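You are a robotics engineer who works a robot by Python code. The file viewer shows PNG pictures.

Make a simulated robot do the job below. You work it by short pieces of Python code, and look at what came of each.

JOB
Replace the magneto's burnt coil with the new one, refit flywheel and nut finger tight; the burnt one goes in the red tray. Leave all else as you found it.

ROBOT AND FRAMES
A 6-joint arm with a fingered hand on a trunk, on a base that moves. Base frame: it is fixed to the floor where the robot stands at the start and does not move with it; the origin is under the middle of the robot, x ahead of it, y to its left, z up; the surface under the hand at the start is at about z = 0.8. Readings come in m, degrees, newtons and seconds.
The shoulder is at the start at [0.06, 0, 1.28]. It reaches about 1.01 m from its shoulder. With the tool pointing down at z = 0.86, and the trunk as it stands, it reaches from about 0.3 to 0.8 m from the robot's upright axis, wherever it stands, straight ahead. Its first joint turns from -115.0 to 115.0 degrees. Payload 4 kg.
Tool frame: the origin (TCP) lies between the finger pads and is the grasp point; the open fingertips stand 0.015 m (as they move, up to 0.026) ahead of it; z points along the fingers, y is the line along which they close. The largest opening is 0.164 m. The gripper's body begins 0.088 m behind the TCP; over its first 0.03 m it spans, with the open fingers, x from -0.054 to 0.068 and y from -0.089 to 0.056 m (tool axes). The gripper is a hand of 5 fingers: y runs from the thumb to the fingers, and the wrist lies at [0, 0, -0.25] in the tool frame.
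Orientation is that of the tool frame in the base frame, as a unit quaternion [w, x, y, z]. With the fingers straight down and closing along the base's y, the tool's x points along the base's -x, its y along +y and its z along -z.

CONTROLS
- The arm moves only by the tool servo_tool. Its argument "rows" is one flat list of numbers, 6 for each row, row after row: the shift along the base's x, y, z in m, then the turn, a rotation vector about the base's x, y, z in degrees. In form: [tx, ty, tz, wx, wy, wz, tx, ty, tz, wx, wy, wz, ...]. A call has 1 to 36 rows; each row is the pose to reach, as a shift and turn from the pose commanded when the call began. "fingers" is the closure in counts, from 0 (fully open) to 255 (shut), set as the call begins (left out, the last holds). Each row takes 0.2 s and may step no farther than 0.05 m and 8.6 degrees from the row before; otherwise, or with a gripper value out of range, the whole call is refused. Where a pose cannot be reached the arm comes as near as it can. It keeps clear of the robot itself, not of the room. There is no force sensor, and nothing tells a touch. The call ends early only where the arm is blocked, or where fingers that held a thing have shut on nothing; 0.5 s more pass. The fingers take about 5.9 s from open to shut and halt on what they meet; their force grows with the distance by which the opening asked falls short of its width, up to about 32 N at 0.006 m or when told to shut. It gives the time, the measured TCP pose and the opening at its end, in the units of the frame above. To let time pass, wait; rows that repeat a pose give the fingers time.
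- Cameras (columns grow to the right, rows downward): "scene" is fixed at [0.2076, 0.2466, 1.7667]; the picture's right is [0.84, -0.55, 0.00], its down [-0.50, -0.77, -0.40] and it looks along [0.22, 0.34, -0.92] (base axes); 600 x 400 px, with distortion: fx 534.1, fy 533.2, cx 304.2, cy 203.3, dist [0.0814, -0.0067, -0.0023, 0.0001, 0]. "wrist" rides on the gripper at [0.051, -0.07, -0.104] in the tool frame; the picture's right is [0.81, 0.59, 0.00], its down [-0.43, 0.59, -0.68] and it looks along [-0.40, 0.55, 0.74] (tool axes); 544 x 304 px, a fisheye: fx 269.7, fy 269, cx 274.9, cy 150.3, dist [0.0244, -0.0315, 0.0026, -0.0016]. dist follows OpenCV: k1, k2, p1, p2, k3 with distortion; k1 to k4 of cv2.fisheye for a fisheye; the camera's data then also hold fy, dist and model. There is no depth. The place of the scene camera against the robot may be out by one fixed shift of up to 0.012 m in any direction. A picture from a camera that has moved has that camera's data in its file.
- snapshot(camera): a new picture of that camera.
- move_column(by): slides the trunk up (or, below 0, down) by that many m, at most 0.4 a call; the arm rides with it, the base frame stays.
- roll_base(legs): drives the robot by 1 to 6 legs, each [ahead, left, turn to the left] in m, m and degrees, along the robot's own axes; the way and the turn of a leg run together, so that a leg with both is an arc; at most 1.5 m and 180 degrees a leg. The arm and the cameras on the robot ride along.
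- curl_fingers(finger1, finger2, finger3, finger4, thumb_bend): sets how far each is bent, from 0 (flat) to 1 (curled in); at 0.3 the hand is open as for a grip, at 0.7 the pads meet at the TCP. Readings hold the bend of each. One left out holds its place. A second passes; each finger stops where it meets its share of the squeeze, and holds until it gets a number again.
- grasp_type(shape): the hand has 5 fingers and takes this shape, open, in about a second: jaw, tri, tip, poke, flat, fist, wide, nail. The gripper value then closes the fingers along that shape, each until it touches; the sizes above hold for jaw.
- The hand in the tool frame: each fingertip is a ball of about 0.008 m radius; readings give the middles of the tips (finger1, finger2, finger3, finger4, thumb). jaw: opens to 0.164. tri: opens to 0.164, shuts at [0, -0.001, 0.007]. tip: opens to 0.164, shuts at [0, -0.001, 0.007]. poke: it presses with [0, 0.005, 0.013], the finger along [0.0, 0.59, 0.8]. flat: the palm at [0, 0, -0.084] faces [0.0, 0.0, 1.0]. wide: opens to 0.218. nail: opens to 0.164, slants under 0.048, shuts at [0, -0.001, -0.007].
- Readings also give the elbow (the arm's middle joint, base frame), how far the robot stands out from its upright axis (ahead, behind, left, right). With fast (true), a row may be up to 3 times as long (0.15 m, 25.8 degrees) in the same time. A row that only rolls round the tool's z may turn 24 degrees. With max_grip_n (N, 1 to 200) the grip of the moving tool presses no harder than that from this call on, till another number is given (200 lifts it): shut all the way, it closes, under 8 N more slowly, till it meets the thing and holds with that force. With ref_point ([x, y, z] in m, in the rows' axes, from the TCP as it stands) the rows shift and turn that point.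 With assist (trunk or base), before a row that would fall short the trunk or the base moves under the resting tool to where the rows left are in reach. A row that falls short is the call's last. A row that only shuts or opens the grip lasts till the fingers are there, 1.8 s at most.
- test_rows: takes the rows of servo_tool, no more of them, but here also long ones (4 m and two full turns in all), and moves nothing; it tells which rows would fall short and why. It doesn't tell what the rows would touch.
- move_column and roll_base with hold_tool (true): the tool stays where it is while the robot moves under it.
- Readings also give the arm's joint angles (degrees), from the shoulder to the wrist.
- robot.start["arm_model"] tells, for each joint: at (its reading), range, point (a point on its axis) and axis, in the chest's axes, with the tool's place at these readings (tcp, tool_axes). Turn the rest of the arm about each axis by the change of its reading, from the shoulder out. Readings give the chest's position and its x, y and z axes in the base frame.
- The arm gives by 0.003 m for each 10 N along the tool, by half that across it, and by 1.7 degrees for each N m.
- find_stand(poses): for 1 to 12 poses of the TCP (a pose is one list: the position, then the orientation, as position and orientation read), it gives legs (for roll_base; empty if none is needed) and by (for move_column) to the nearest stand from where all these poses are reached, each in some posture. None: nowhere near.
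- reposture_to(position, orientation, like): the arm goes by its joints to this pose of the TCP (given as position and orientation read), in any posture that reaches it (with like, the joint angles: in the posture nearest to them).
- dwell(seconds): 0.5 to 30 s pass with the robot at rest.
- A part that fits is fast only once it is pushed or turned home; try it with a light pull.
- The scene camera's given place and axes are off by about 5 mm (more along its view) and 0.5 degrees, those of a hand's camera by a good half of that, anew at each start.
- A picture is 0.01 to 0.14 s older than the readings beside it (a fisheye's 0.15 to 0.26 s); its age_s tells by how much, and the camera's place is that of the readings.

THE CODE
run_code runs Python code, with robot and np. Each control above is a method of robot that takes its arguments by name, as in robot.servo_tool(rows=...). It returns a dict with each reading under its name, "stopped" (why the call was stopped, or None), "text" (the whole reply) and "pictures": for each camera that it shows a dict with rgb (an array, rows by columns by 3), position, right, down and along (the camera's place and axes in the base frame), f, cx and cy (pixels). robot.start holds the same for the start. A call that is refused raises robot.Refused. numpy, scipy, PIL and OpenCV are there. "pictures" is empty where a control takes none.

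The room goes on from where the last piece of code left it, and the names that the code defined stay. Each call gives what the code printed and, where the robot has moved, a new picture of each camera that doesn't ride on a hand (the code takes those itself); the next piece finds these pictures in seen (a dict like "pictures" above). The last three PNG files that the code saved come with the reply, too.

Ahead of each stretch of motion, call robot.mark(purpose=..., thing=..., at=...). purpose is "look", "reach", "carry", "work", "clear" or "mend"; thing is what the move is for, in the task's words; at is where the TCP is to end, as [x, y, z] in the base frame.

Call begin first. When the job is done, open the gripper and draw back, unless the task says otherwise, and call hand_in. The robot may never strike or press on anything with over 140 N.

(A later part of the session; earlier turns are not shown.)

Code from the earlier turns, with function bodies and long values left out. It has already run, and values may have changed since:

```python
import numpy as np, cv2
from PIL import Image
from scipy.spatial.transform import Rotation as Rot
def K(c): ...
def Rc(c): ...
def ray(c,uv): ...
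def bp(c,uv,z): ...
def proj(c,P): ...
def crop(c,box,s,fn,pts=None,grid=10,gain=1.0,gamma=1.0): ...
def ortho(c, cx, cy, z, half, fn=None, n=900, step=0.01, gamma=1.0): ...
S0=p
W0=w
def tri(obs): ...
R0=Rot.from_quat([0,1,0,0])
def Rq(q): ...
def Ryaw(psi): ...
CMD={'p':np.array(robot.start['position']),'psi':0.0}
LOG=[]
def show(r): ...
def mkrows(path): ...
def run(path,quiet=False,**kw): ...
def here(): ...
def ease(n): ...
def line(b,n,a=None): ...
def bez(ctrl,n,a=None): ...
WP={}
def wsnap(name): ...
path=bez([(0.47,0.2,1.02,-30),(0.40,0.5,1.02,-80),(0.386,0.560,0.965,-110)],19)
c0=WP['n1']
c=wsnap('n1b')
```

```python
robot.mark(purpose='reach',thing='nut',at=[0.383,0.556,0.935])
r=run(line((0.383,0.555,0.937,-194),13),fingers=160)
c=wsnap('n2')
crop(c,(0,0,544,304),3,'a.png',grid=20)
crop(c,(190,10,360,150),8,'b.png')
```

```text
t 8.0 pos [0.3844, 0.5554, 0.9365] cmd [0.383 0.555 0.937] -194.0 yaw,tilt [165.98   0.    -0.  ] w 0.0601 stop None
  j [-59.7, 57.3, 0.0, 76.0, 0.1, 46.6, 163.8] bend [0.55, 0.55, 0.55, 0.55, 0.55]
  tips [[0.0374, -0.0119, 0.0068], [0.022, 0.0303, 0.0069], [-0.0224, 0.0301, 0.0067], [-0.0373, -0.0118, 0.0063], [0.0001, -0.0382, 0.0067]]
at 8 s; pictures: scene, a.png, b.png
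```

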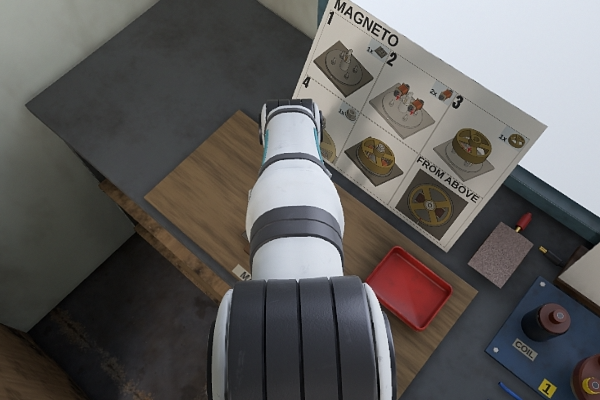

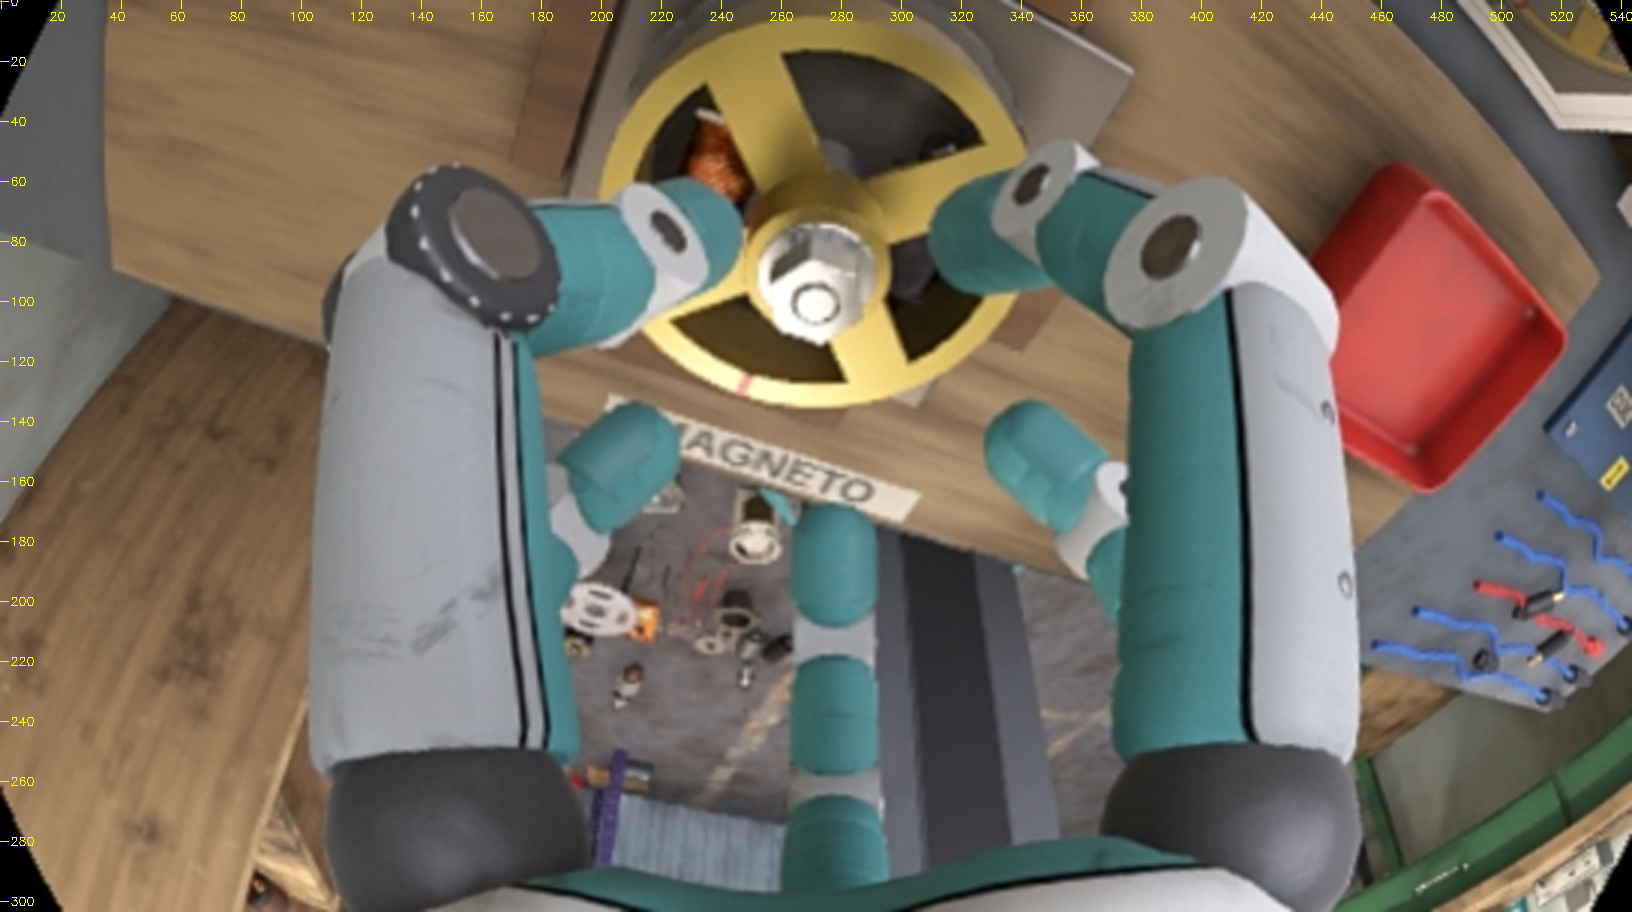

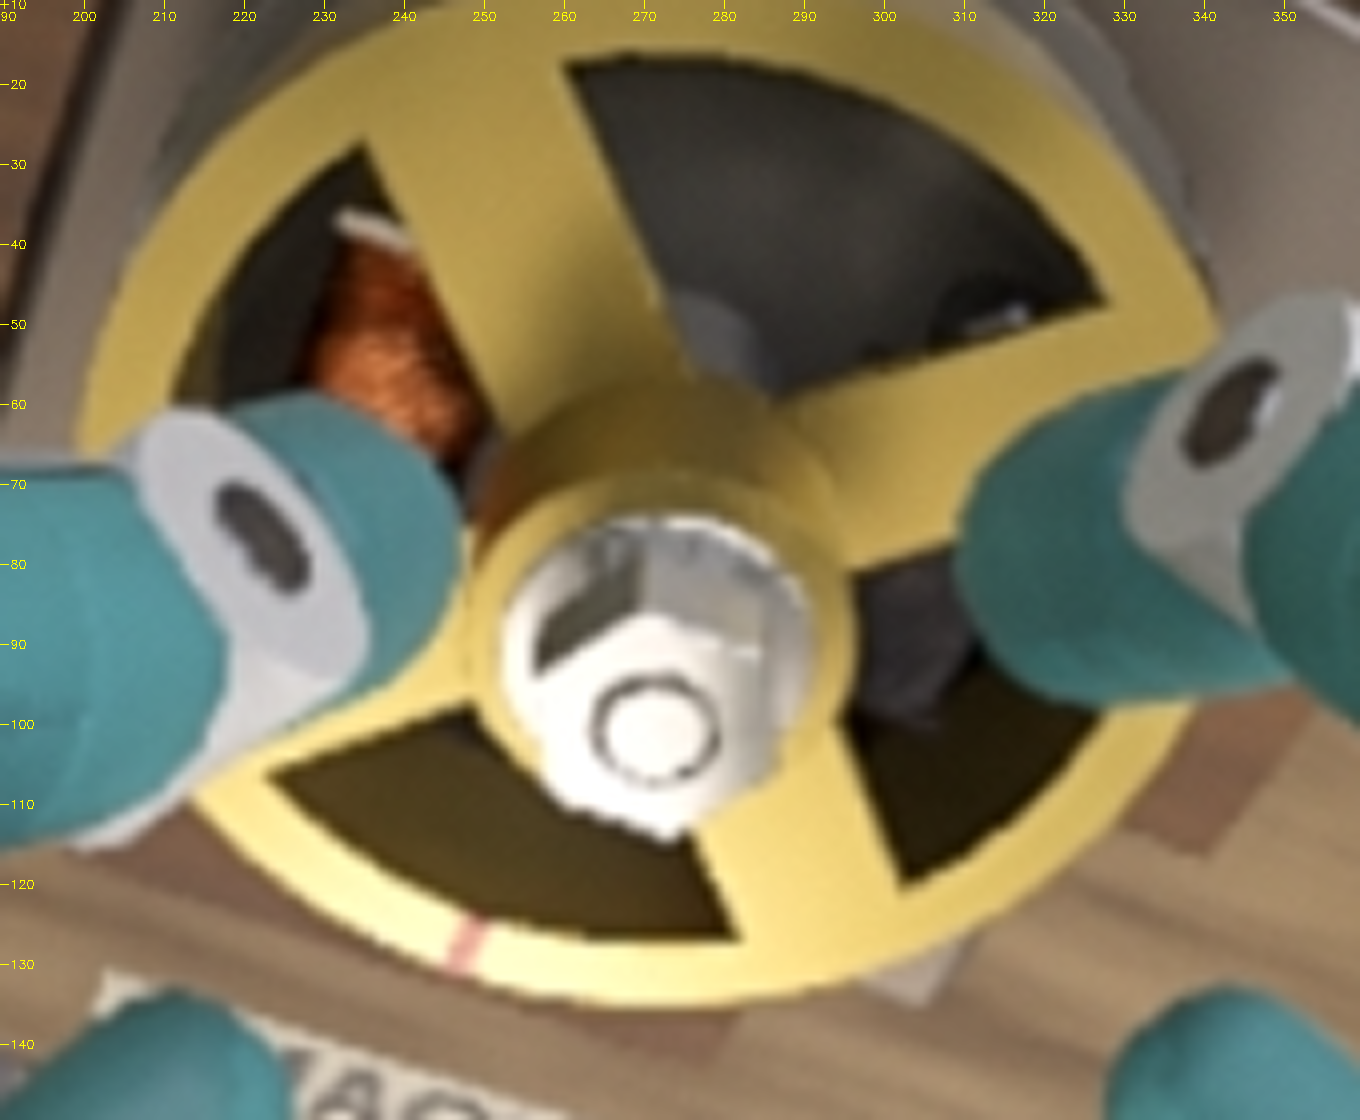

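```python
from scipy.optimize import least_squares
W0['tp']=np.array(robot.start['position']);W0['tq']=np.array(robot.start['orientation']);W0['tips']=np.array(robot.start['fingertips']);WP['w0']=W0
for n,c in WP.items():
    R=Rq(c['tq']).as_matrix()
    print(n,R.T@(c['position']-c['tp']),Rot.from_matrix(R.T@Rc(c)).as_rotvec(degrees=True))
OBS={'A':{'S':(266.5,219.5),'n1':(248.2,8.8)},
'B':{'S':(285.3,200),'n1':(313,28.5),'n2':(234.8,27.3)},
'C':{'S':(295.7,199),'n1':(322,47.3),'n2':(260,17.3)},
'D':{'S':(316.2,216),'n1':(300,98.5),'n2':(328,47.3)},
'E':{'S':(317,225.7),'n1':(281.3,106)},
'F':{'S':(298.7,246),'n1':(226,92),'n2':(302.5,120.3)},
'G':{'S':(288.5,246.7),'n1':(213.8,75.8),'n2':(282,127)},
'H':{'S':(267,229.5),'n1':(227,19.8),'n2':(222.8,106.3)},
'stud':{'S':(291.5,215.8),'n1':(264.7,79),'n2':(271.5,100.7)},
'red':{'S':(273,242.5),'n1':(205.7,46.2),'n2':(248,127.7)},
'c1':{'S':(343.3,227),'n1':(308.5,115.5),'n2':(377.3,23.3)},
'c2':{'S':(295,280.5),'n1':(189,85.5),'n2':(305,135)},
'sheet':{'S':(446.5,252),'n1':(318.5,207),'w0':(329,204.5),'n2':(519,42.3)},
'm1':{'S':(477.5,291.5),'w0':(305,180),'n2':(533,92)},
'm2':{'S':(144,197.5),'n2':(37,89)},
'l1':{'S':(238,263.5),'n2':(203,130.7)},
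'l2':{'S':(290.3,308.5),'n2':(306.3,164),'n1':(152.5,93.7)},
'l3':{'S':(285.3,316.3),'n2':(300.3,173.5)},
'bolt':{'S':(495.3,349.5),'w0':(293.5,128),'n1':(242.3,243.5),'n2':(523,142.5)}}
for k,o in OBS.items():
    if 'n1' in o and 'n2' in o: print(k,tri([(WP[v],o[v]) for v in('n1','n2')]))
def ballpts(c,P,r):
    d=P-c['position'];D=np.linalg.norm(d);d/=D;a=np.cross(d,[0,0,1.]);a/=np.linalg.norm(a);b=np.cross(d,a)
    t=np.linspace(0,2*np.pi,40)[:,None]; return proj(c,P+r*(np.cos(t)*a+np.sin(t)*b))
def tipsw(c): return Rq(c['tq']).apply(c['tips'])+c['tp']
c=WP['n2']
crop(c,(180,40,370,210),7,'a.png',pts=np.vstack([ballpts(c,P,.008) for P in tipsw(c)]))
```

```text
n1 [ 0.051  -0.0692 -0.104 ] [-41.0938 -13.4082  34.292 ]
n1b [ 0.051  -0.0692 -0.104 ] [-41.0938 -13.4082  34.292 ]
n2 [ 0.0501 -0.0695 -0.103 ] [-41.307  -13.6037  34.3614]
w0 [ 0.0509 -0.0691 -0.1022] [-41.2202 -13.5129  34.2228]
B (array([0.3939, 0.5983, 0.8673]), [0.0002, 0.0002])
C (array([0.4093, 0.5898, 0.8671]), [0.0003, 0.0003])
D (array([0.4229, 0.5427, 0.8693]), [0.0002, 0.0002])
F (array([0.3664, 0.5126, 0.8679]), [0.0006, 0.0006])
G (array([0.3502, 0.5202, 0.8667]), [0.0004, 0.0004])
H (array([0.3362, 0.5686, 0.8663]), [0.0004, 0.0004])
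stud (array([0.3799, 0.5552, 0.8984]), [0.0003, 0.0003])
red (array([0.3322, 0.541 , 0.8671]), [0.0005, 0.0005])
c1 (array([0.4604, 0.513 , 0.8305]), [0.0002, 0.0002])
c2 (array([0.3351, 0.4749, 0.828 ]), [0.0007, 0.0007])
sheet (array([0.5854, 0.3844, 0.8255]), [0.0009, 0.0009])
l2 (array([0.3015, 0.4394, 0.8222]), [0.0008, 0.0008])
bolt (array([0.5485, 0.2025, 0.8219]), [0.0013, 0.0013])
at 8 s; pictures: a.png
```

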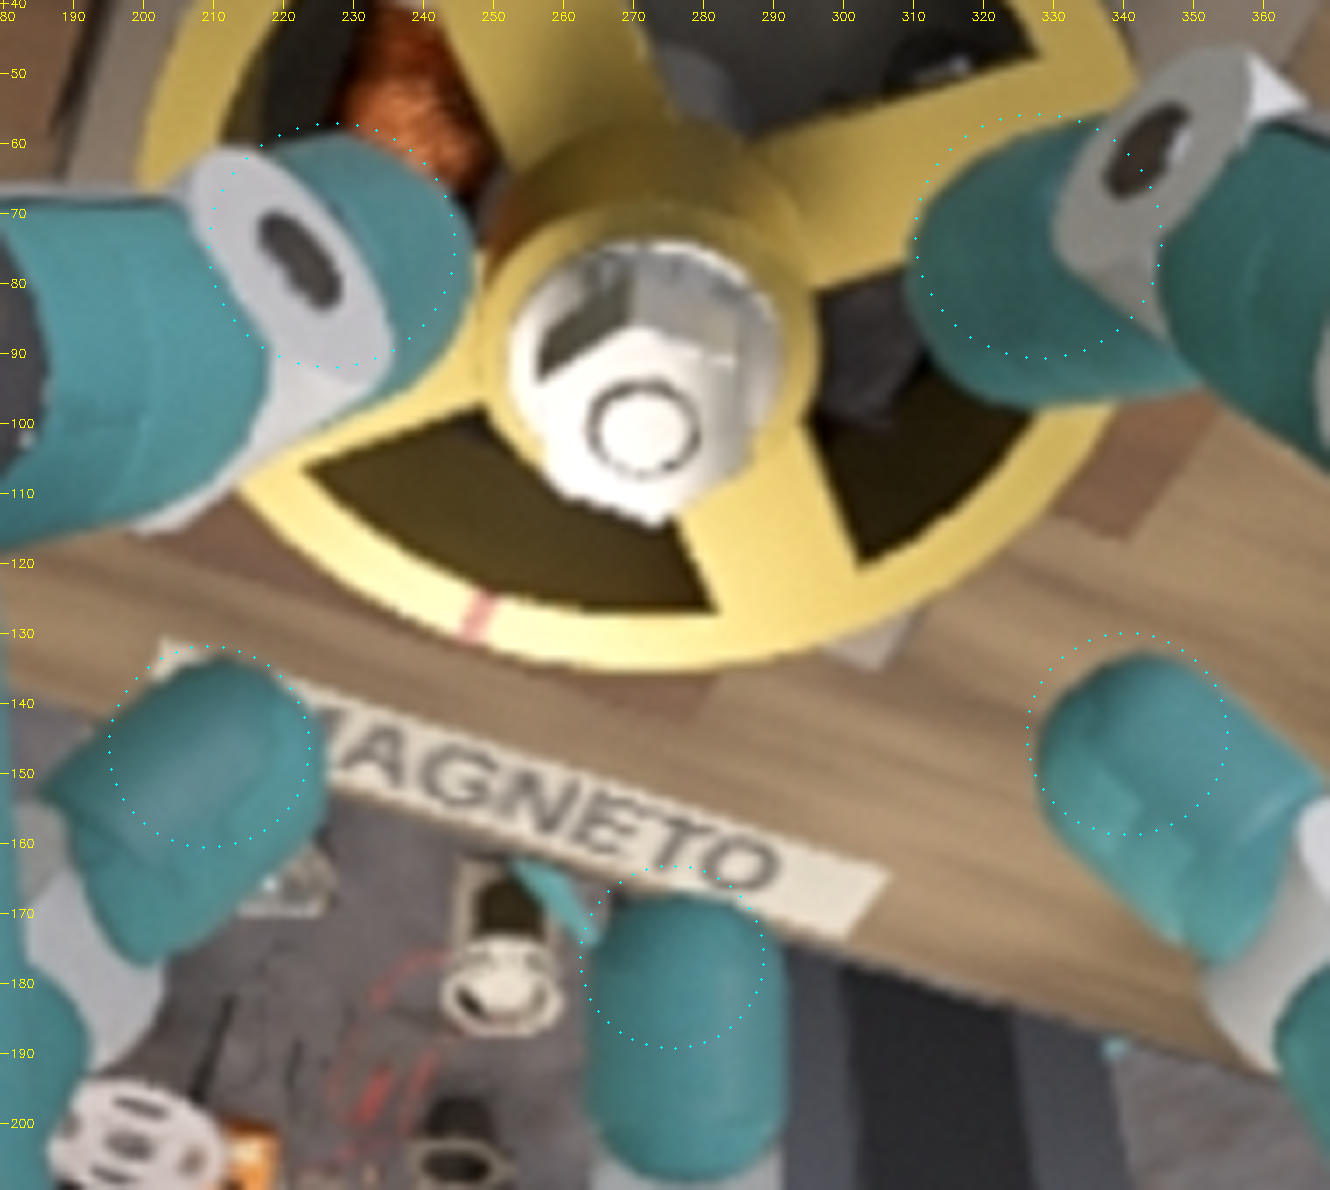

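```python
WP['w0']['cmd']=np.r_[robot.start['position'],0];WP['n1']['cmd']=np.array([.386,.56,.965,-110]);WP['n2']['cmd']=here()
_ws=wsnap
def wsnap(name):
    c=_ws(name); c['cmd']=here(); return c
for n in('w0','n1','n2'):
    c=WP[n];R=Ryaw(c['cmd'][3]).as_matrix()
    print(n,R.T@(c['position']-c['cmd'][:3]),Rot.from_matrix(R.T@Rc(c)).as_rotvec(degrees=True))
def adj(c,x,y=None):
    R=Rc(c);d=dict(c);pos=c['position']+R@x[:3];R2=R@Rot.from_rotvec(x[3:6]).as_matrix()
    if y is not None: pos=pos+y[:3];R2=Rot.from_rotvec(y[3:]).as_matrix()@R2
    d['position']=pos;d['right'],d['down'],d['along']=R2.T;return d
PLANES=[list('ABCDEFGH')+['red'],['c1','c2'],['m1','m2','l1','l2','l3']]
def BA(sp=.0006,sr=.1):
    global XW,XS,XV,PT
    views=sorted({v for o in OBS.values() for v in o if v!='S'});names=list(OBS)
    cam=lambda v:S0 if v=='S' else WP[v]
    P0=np.array([tri([(cam(v),uv) for v,uv in OBS[k].items()])[0] for k in names])
    nv=len(views)
    def f(x):
        P=x[12+6*nv:].reshape(-1,3);res=[]
        for i,v in enumerate(views+['S']):
            c=adj(S0,x[6:12]) if v=='S' else adj(WP[v],x[:6],x[12+6*i:18+6*i])
            idx=[j for j,k in enumerate(names) if v in OBS[k]]
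            res.append(((proj(c,P[idx])-np.array([OBS[names[j]][v] for j in idx]))/.5).ravel())
        res+=[x[:3]/.002,x[3:6]/np.radians(.25),x[6:9]/.007,x[9:12]/np.radians(.4)]
        y=x[12:12+6*nv].reshape(-1,6);res+=[(y[:,:3]/sp).ravel(),(y[:,3:]/np.radians(sr)).ravel()]
        for pl in PLANES:
            z=P[[names.index(k) for k in pl],2];res.append((z-z.mean())/.0003)
        return np.concatenate(res)
    s=least_squares(f,np.r_[np.zeros(12+6*nv),P0.ravel()],loss='soft_l1',f_scale=2,x_scale=.001)
    x=s.x;XW=x[:6];XS=x[6:12];XV={v:x[12+6*i:18+6*i] for i,v in enumerate(views)};PT=dict(zip(names,x[12+6*nv:].reshape(-1,3)))
    sd=np.sqrt(np.diag(np.linalg.inv(s.jac.T@s.jac)))
    print('cost',s.cost,len(s.fun)-len(x),'XW',XW[:3],np.degrees(XW[3:]),'sd',sd[:3],'XS',XS[:3],np.degrees(XS[3:]))
    return dict(zip(names,sd[12+6*nv:].reshape(-1,3)))
def C(n): return adj(WP[n],XW,XV.get(n))
sd=BA()
for k in PT: print(k,PT[k],sd[k])
print(XV)
ctr=np.mean([PT[k] for k in 'ABCDEFGH'],0);print(ctr)
z=PT['stud'][2]
a=np.hstack([ortho(C(n),.38,.555,z,.025,n=700,step=.005) for n in('n1','n2')]);Image.fromarray(a).save('a.png')
a=np.hstack([ortho(C(n),.38,.555,ctr[2],.07,n=800) for n in('n1','n2')]);Image.fromarray(a).save('b.png')
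```

```text
w0 [ 0.0507 -0.0689 -0.1024] [-41.0737 -13.4394  34.2449]
n1 [ 0.0518 -0.0714 -0.1039] [-41.2732 -13.6228  34.337 ]
n2 [ 0.0514 -0.0702 -0.1025] [-41.3051 -13.6121  34.3828]
cost 16.89286312221334 67 XW [-0.0002 -0.0016 -0.0015] [ 0.1137 -0.0496  0.1152] sd [0.0008 0.0017 0.0017] XS [-0.001   0.0063 -0.0024] [-0.0897 -0.0776  0.0519]
A [0.3433 0.5849 0.86  ] [0.0008 0.0009 0.0025]
B [0.3936 0.5992 0.86  ] [0.0007 0.0008 0.0025]
C [0.4097 0.5904 0.86  ] [0.0007 0.0008 0.0025]
D [0.4238 0.5407 0.8601] [0.0007 0.0007 0.0025]
E [0.4146 0.5245 0.86  ] [0.0008 0.0008 0.0025]
F [0.3649 0.5101 0.86  ] [0.0007 0.0008 0.0025]
G [0.3484 0.5187 0.86  ] [0.0008 0.0008 0.0025]
H [0.3341 0.5687 0.8599] [0.0008 0.0008 0.0025]
stud [0.379  0.5546 0.8924] [0.0007 0.0007 0.0025]
red [0.3297 0.5402 0.86  ] [0.0008 0.0008 0.0025]
c1 [0.4637 0.5086 0.8175] [0.0007 0.0008 0.0027]
c2 [0.3319 0.4705 0.8175] [0.0008 0.0009 0.0027]
sheet [0.6011 0.3647 0.8045] [0.001  0.0011 0.0027]
m1 [0.5973 0.276  0.8105] [0.001  0.0012 0.0026]
m2 [0.1767 0.7751 0.8105] [0.0018 0.002  0.0026]
l1 [0.2608 0.5572 0.8106] [0.0012 0.001  0.0026]
l2 [0.2968 0.4331 0.8107] [0.0009 0.0009 0.0026]
l3 [0.2803 0.427  0.8107] [0.0011 0.001  0.0026]
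bolt [0.556  0.1823 0.8091] [0.001  0.0012 0.0026]
{'n1': array([-0.0002,  0.    , -0.0007,  0.0006,  0.0011, -0.0021]), 'n2': array([ 0.0002, -0.0001,  0.0004, -0.0001, -0.0006,  0.0023]), 'w0': array([ 0.0001,  0.0001,  0.0002,  0.0011, -0.0005, -0.0004])}
[0.379  0.5547 0.86  ]
at 8 s; pictures: a.png, b.png
```

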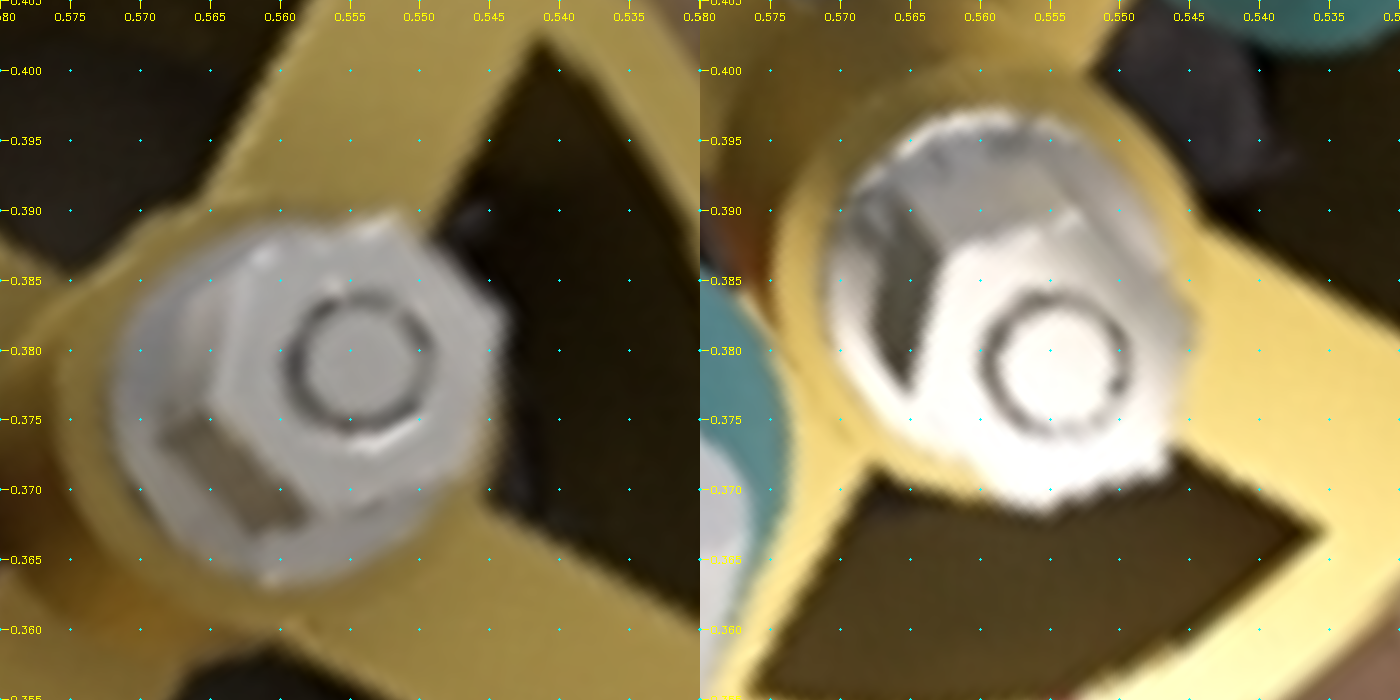

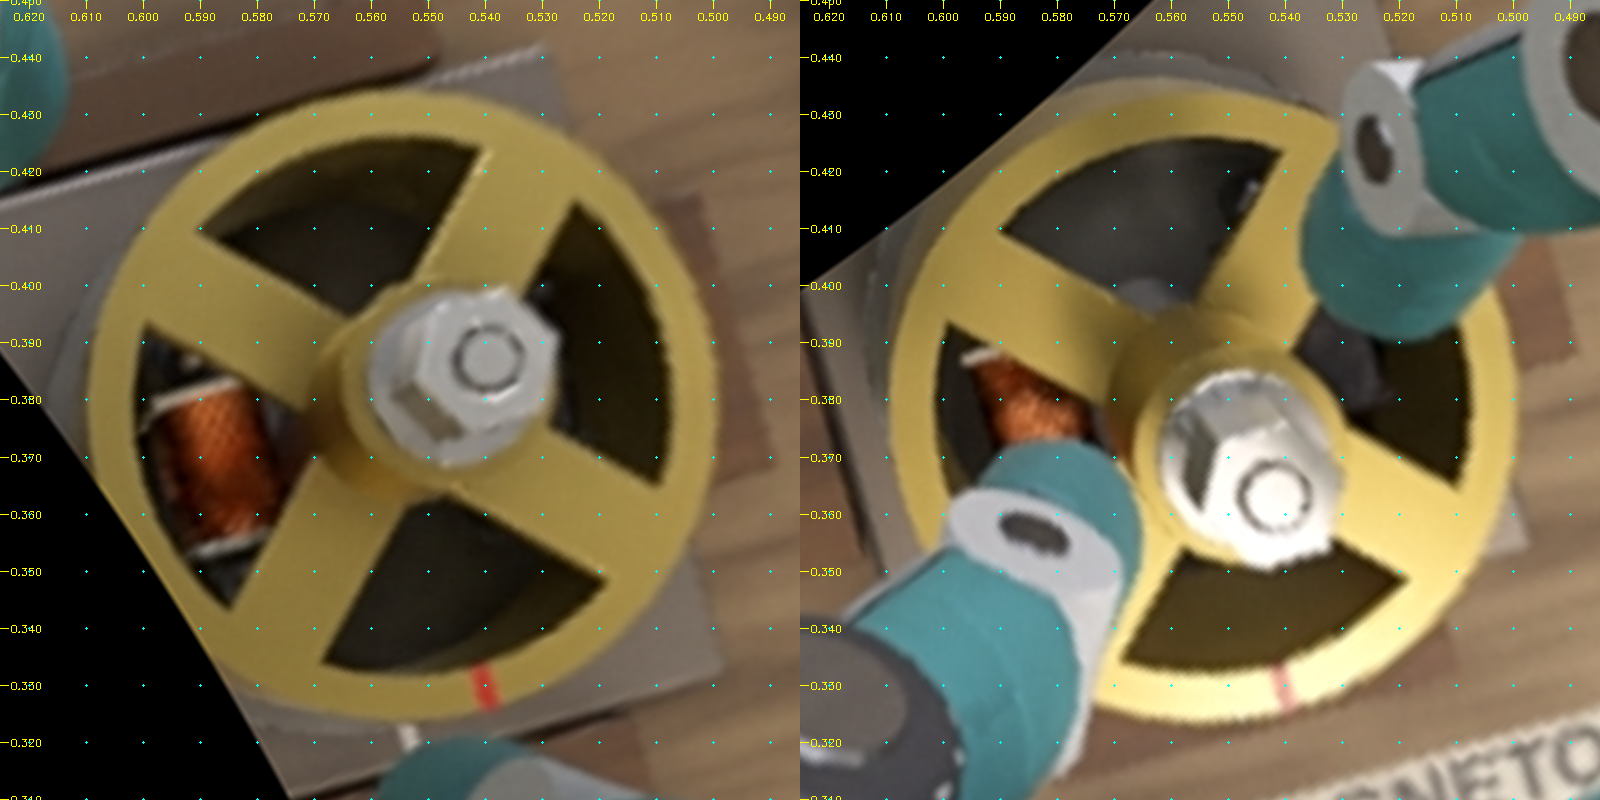

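```python
AX=np.array([0.379,0.5547])
OFF=np.array([0.051,-0.0702,-0.1036])
RTC=Rot.from_rotvec([-41.29,-13.61,34.36],degrees=True).as_matrix()
def toolpose(c):
    R=Rc(c)@RTC.T; return c['position']-R@OFF,R
def tp(c):
    p,R=toolpose(c);print('camTCP',p,'ypr',(Rot.from_matrix(R)*R0.inv()).as_euler('zyx',degrees=True).round(2),'read',c['tp'],'cmd',c['cmd'])
robot.mark(purpose='reach',thing='nut',at=[0.379,0.5547,0.896])
r=run(bez([(0.379,0.5547,0.92,-196),(0.379,0.5547,0.896,-196)],6),fingers=198)
c=wsnap('n3');tp(c)
def circ(x,y,z,r,n=48):
    t=np.linspace(0,2*np.pi,n,endpoint=False);return np.c_[x+r*np.cos(t),y+r*np.sin(t),np.full(n,z)]
cc=C('n3')
crop(cc,(190,50,370,210),7,'a.png',pts=np.vstack([ballpts(cc,P,.008) for P in tipsw(c)]+[proj(cc,circ(*AX,.8924,.005)),proj(cc,circ(*AX,.881,.013)),proj(cc,circ(*AX,.86,.055,100))]))
```

```text
t 9.6 pos [0.3795, 0.5564, 0.8973] cmd [0.379  0.5547 0.896 ] -196.0 yaw,tilt [164.13   0.1    0.13] w 0.0355 stop None
  j [-60.1, 61.6, 0.0, 74.3, 0.1, 43.9, 165.8] bend [0.61, 0.61, 0.61, 0.61, 0.61]
  tips [[0.0247, -0.0081, 0.0066], [0.0151, 0.0207, 0.0072], [-0.0143, 0.0215, 0.0068], [-0.0247, -0.0079, 0.0068], [0.0, -0.0263, 0.0071]]
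camTCP [0.3806 0.5566 0.8971] ypr [164.26  -0.18  -0.05] read [0.3795 0.5564 0.8973] cmd [   0.379     0.5547    0.896  -196.    ]
at 10 s; pictures: scene, a.png
```

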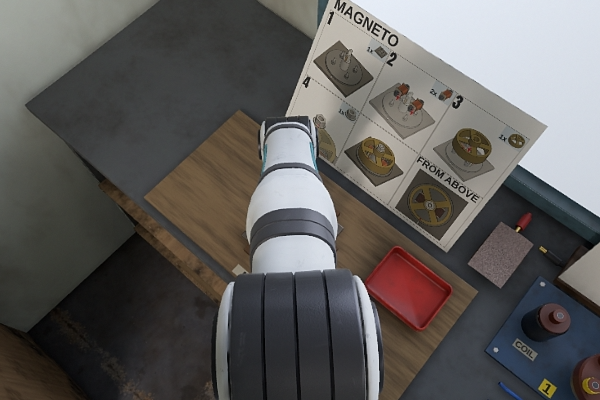

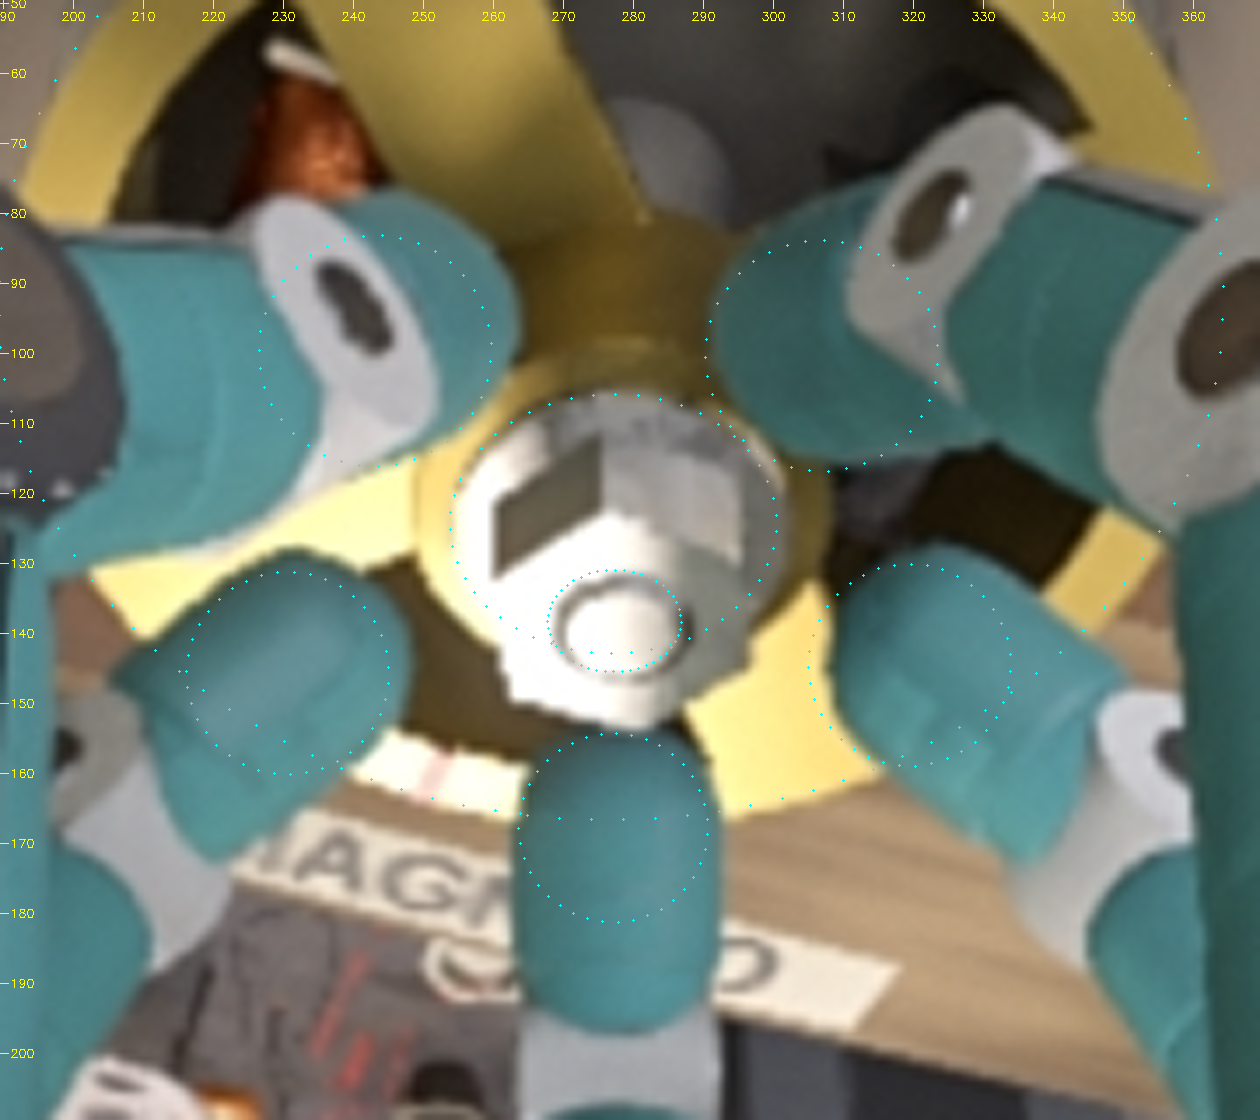

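```python
def tipsw(c):
    p,R=toolpose(c);return c['tips']@R.T+p
out=[]
for n in('n2','n3'):
    cc=adj(WP[n],XW)
    out.append(crop(cc,(185,45,365,205),5,None,pts=np.vstack([ballpts(cc,P,.008) for P in tipsw(WP[n])])))
Image.fromarray(np.hstack(out)).save('a.png')
cc=C('n3')
crop(cc,(170,0,410,210),6,'b.png',pts=proj(cc,list(PT.values())))
for k in PT: print(k,proj(cc,PT[k]))
crop(cc,(0,0,544,304),3,'c.png',pts=proj(cc,list(PT.values())),grid=20)
```

```text
A [[206.6626 117.9333]]
B [[229.3567  46.5683]]
C [[259.7617  33.2902]]
D [[344.0874  67.4359]]
E [[351.3322  93.1216]]
F [[313.657  150.5914]]
G [[289.6606 158.3157]]
H [[220.5219 137.9823]]
stud [[277.5191 138.4149]]
red [[250.7924 159.8652]]
c1 [[398.0168  33.5503]]
c2 [[315.0913 159.2064]]
sheet [[542.1612  49.6469]]
m1 [[553.4136 101.6694]]
m2 [[ 23.7845 113.1225]]
l1 [[201.4381 156.1632]]
l2 [[316.5549 187.2789]]
l3 [[310.3069 196.4993]]
bolt [[540.8605 152.5088]]
at 10 s; pictures: a.png, b.png, c.png
```

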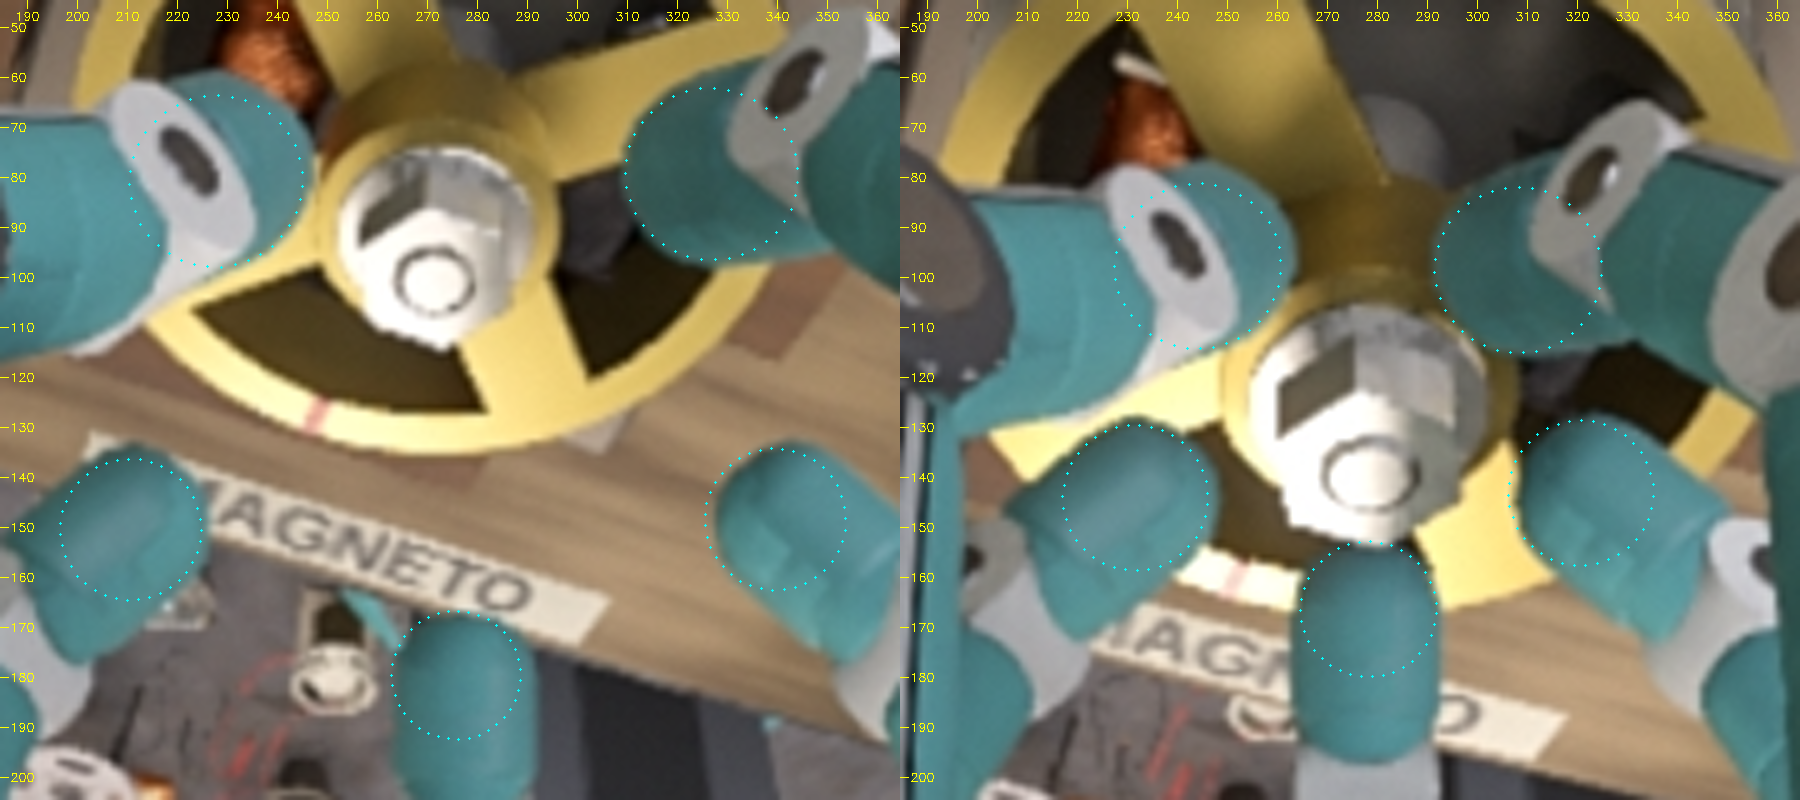

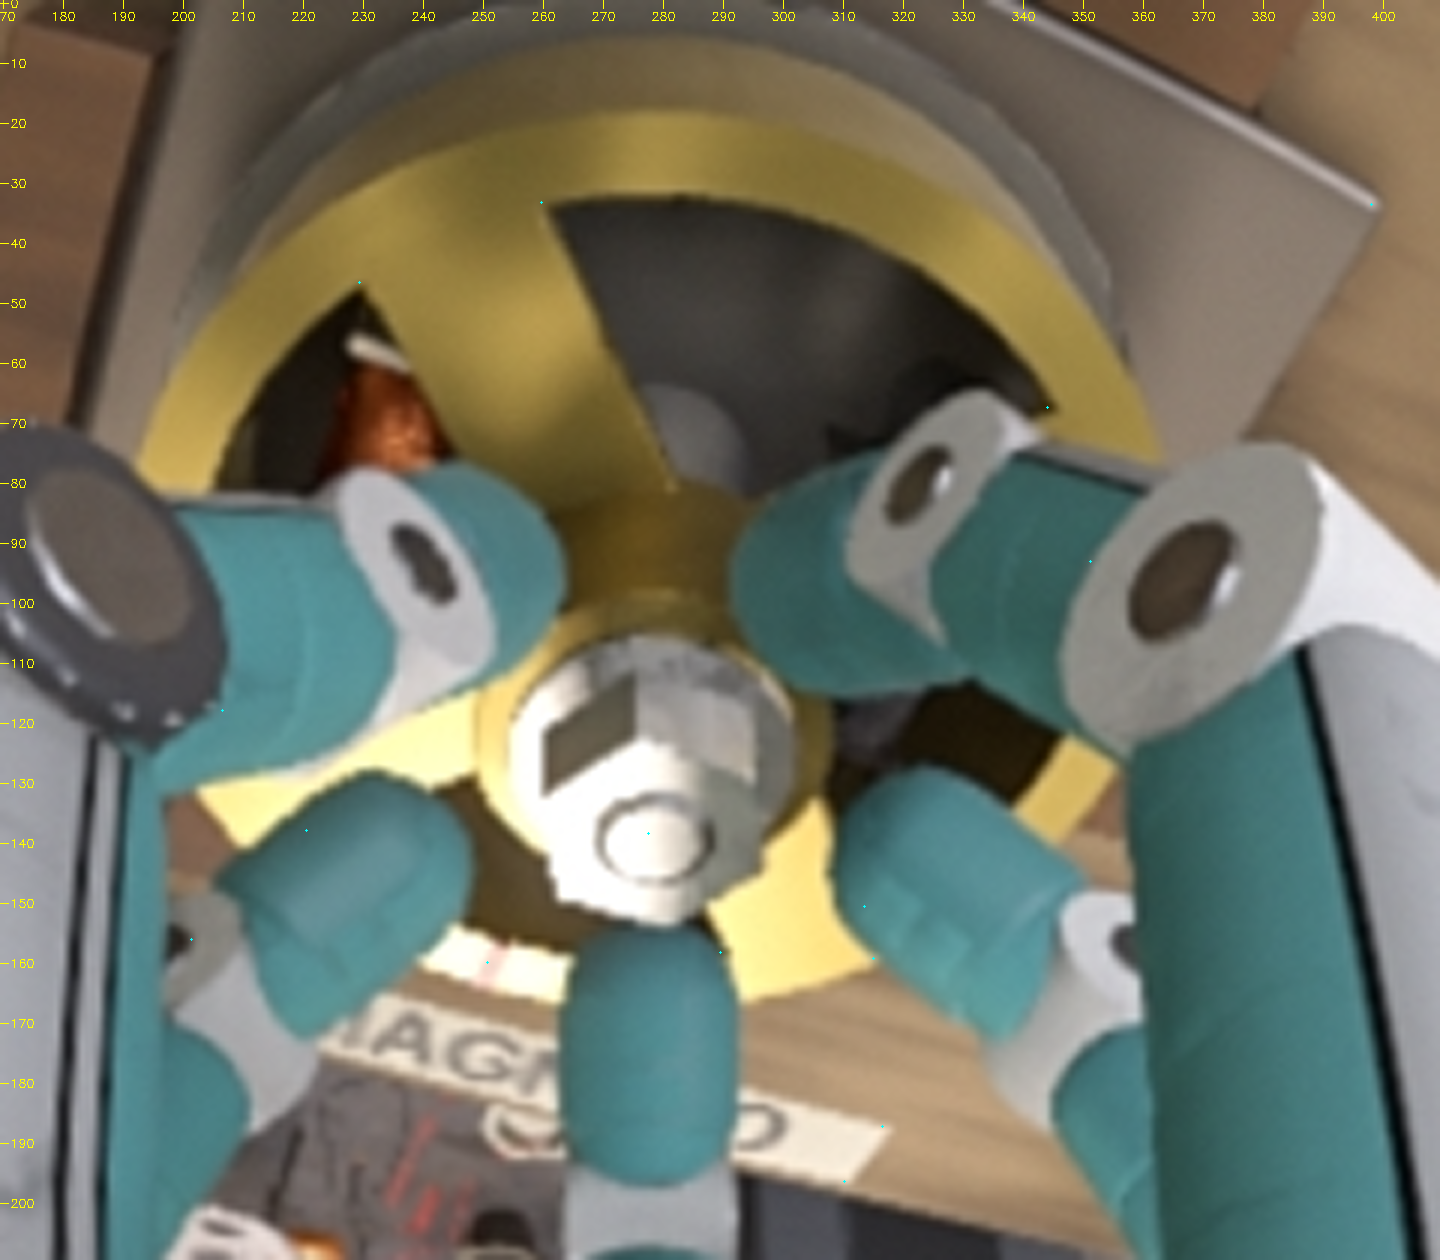

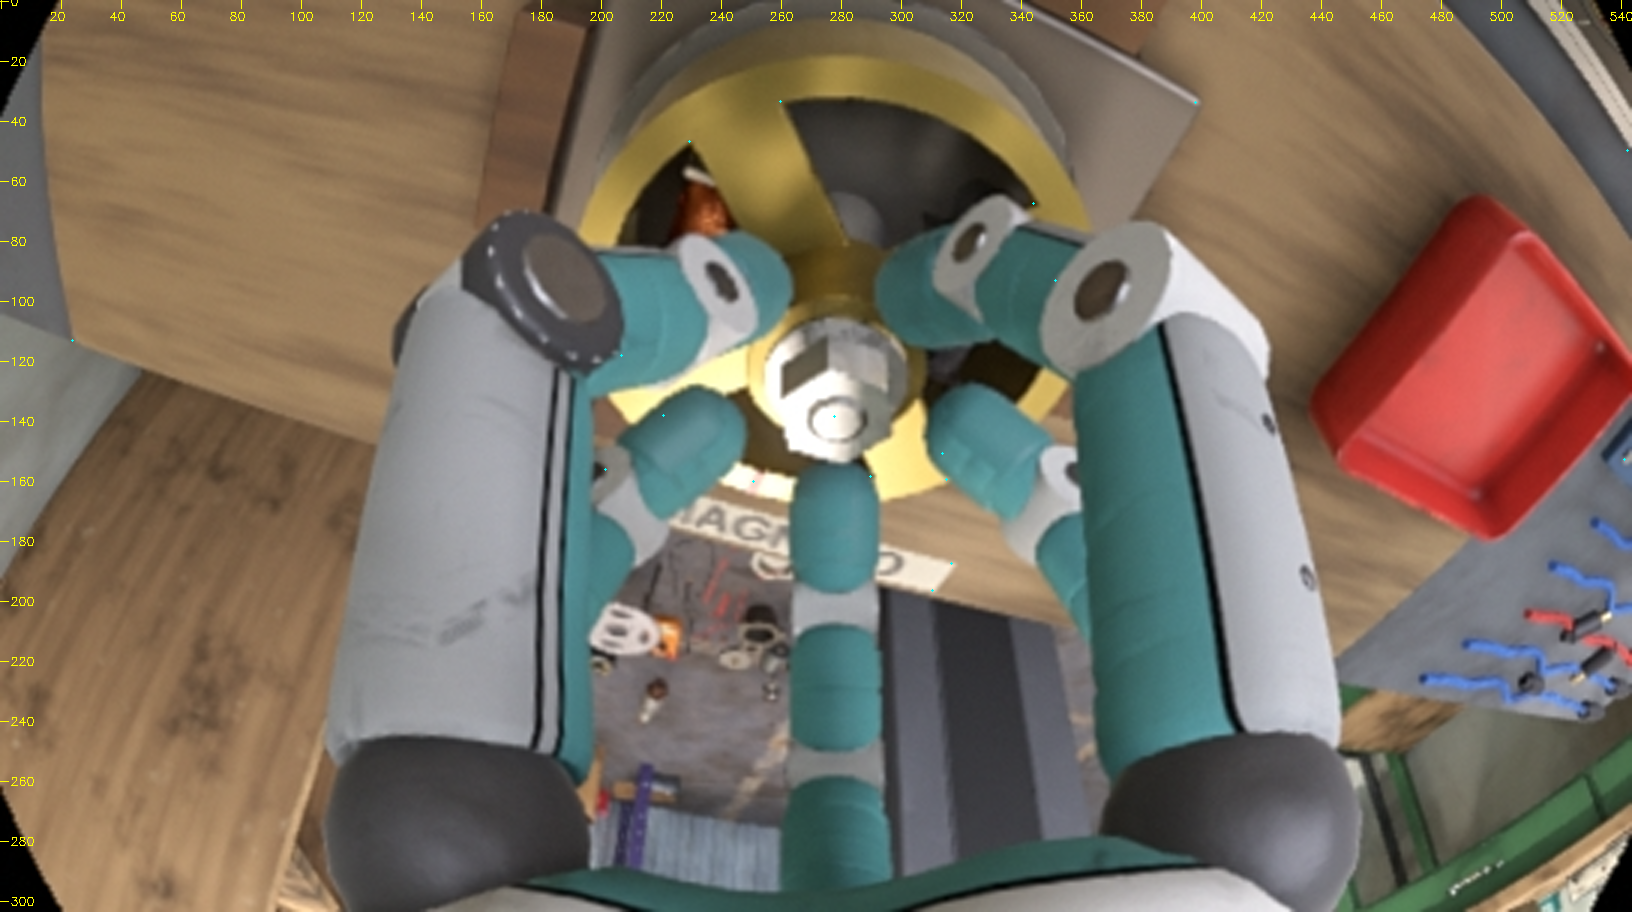

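```python
for k,uv in {'B':(229.4,47),'C':(260,33.5),'D':(345.5,68.3),'stud':(278.5,139.7),'red':(251.7,160.2),'c1':(399.3,33.7),'m2':(24,113.3),'l2':(318.2,187.7),'l3':(311.7,196.8)}.items(): OBS[k]['n3']=uv
q=(0.378,0.5535,0.895,-196)
r=run([q]*5,fingers=255,max_grip_n=25)
c=wsnap('n4');tp(c)
print(np.hypot(*c['tips'][:,:2].T))
crop(c,(190,50,370,210),7,'a.png')
```

```text
t 10.9 pos [0.3777, 0.5561, 0.8967] cmd [0.378  0.5535 0.895 ] -196.0 yaw,tilt [164.13   0.13  -0.1 ] w 0.0166 stop None
  j [-60.0, 61.6, 0.0, 74.5, 0.2, 43.9, 165.8] bend [0.65, 0.65, 0.65, 0.64, 0.65]
  tips [[0.0173, -0.0059, 0.0081], [0.0097, 0.0124, 0.0082], [-0.0113, 0.0134, 0.0077], [-0.0187, -0.0064, 0.0083], [0.0001, -0.0164, 0.006]]
camTCP [0.3794 0.5554 0.8955] ypr [164.35  -0.09  -0.18] read [0.3777 0.5561 0.8967] cmd [   0.378     0.5535    0.895  -196.    ]
[0.0183 0.0157 0.0175 0.0198 0.0164]
at 11 s; pictures: scene, a.png
```

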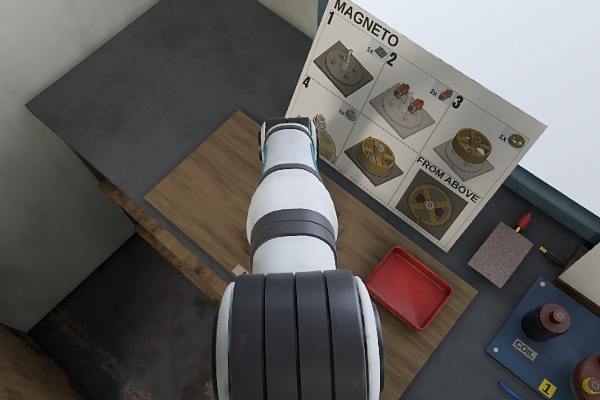

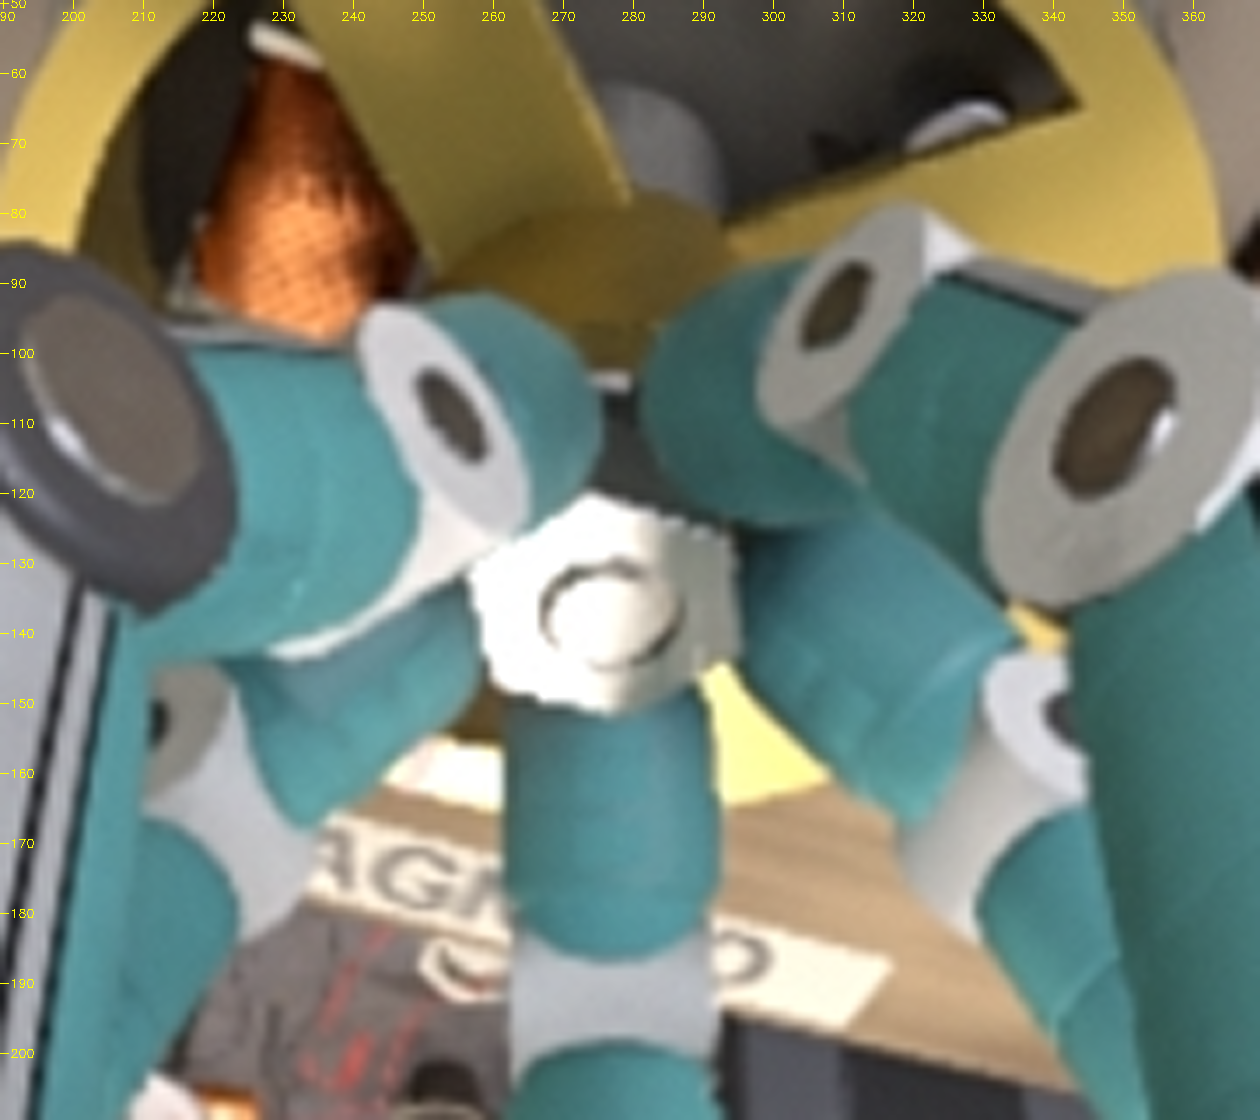

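```python
robot.mark(purpose='work',thing='nut',at=[0.378,0.5535,0.8955])
r=run(line((0.378,0.5535,0.895,-76),9))
c=wsnap('n5');tp(c)
crop(c,(190,50,370,210),7,'a.png')
crop(c,(0,0,544,304),3,'c.png',pts=proj(C('n5'),list(PT.values())),grid=20)
```

```text
t 13.1 pos [0.3769, 0.554, 0.8961] cmd [0.378  0.5535 0.895 ] -76.0 yaw,tilt [-75.78  -0.23   0.11] w 0.0169 stop None
  j [-60.2, 61.2, 0.0, 75.4, -0.1, 43.0, 46.0] bend [0.76, 0.75, 0.73, 0.68, 0.66]
  tips [[0.0041, 0.0135, -0.0041], [-0.0119, 0.0101, -0.0039], [-0.0148, -0.0043, -0.0011], [-0.0093, -0.0145, 0.0048], [0.0008, -0.0119, 0.0039]]
camTCP [0.376  0.5549 0.8953] ypr [-75.64  -0.16   0.2 ] read [0.3769 0.554  0.8961] cmd [  0.378    0.5535   0.895  -76.    ]
at 13 s; pictures: scene, a.png, c.png
```

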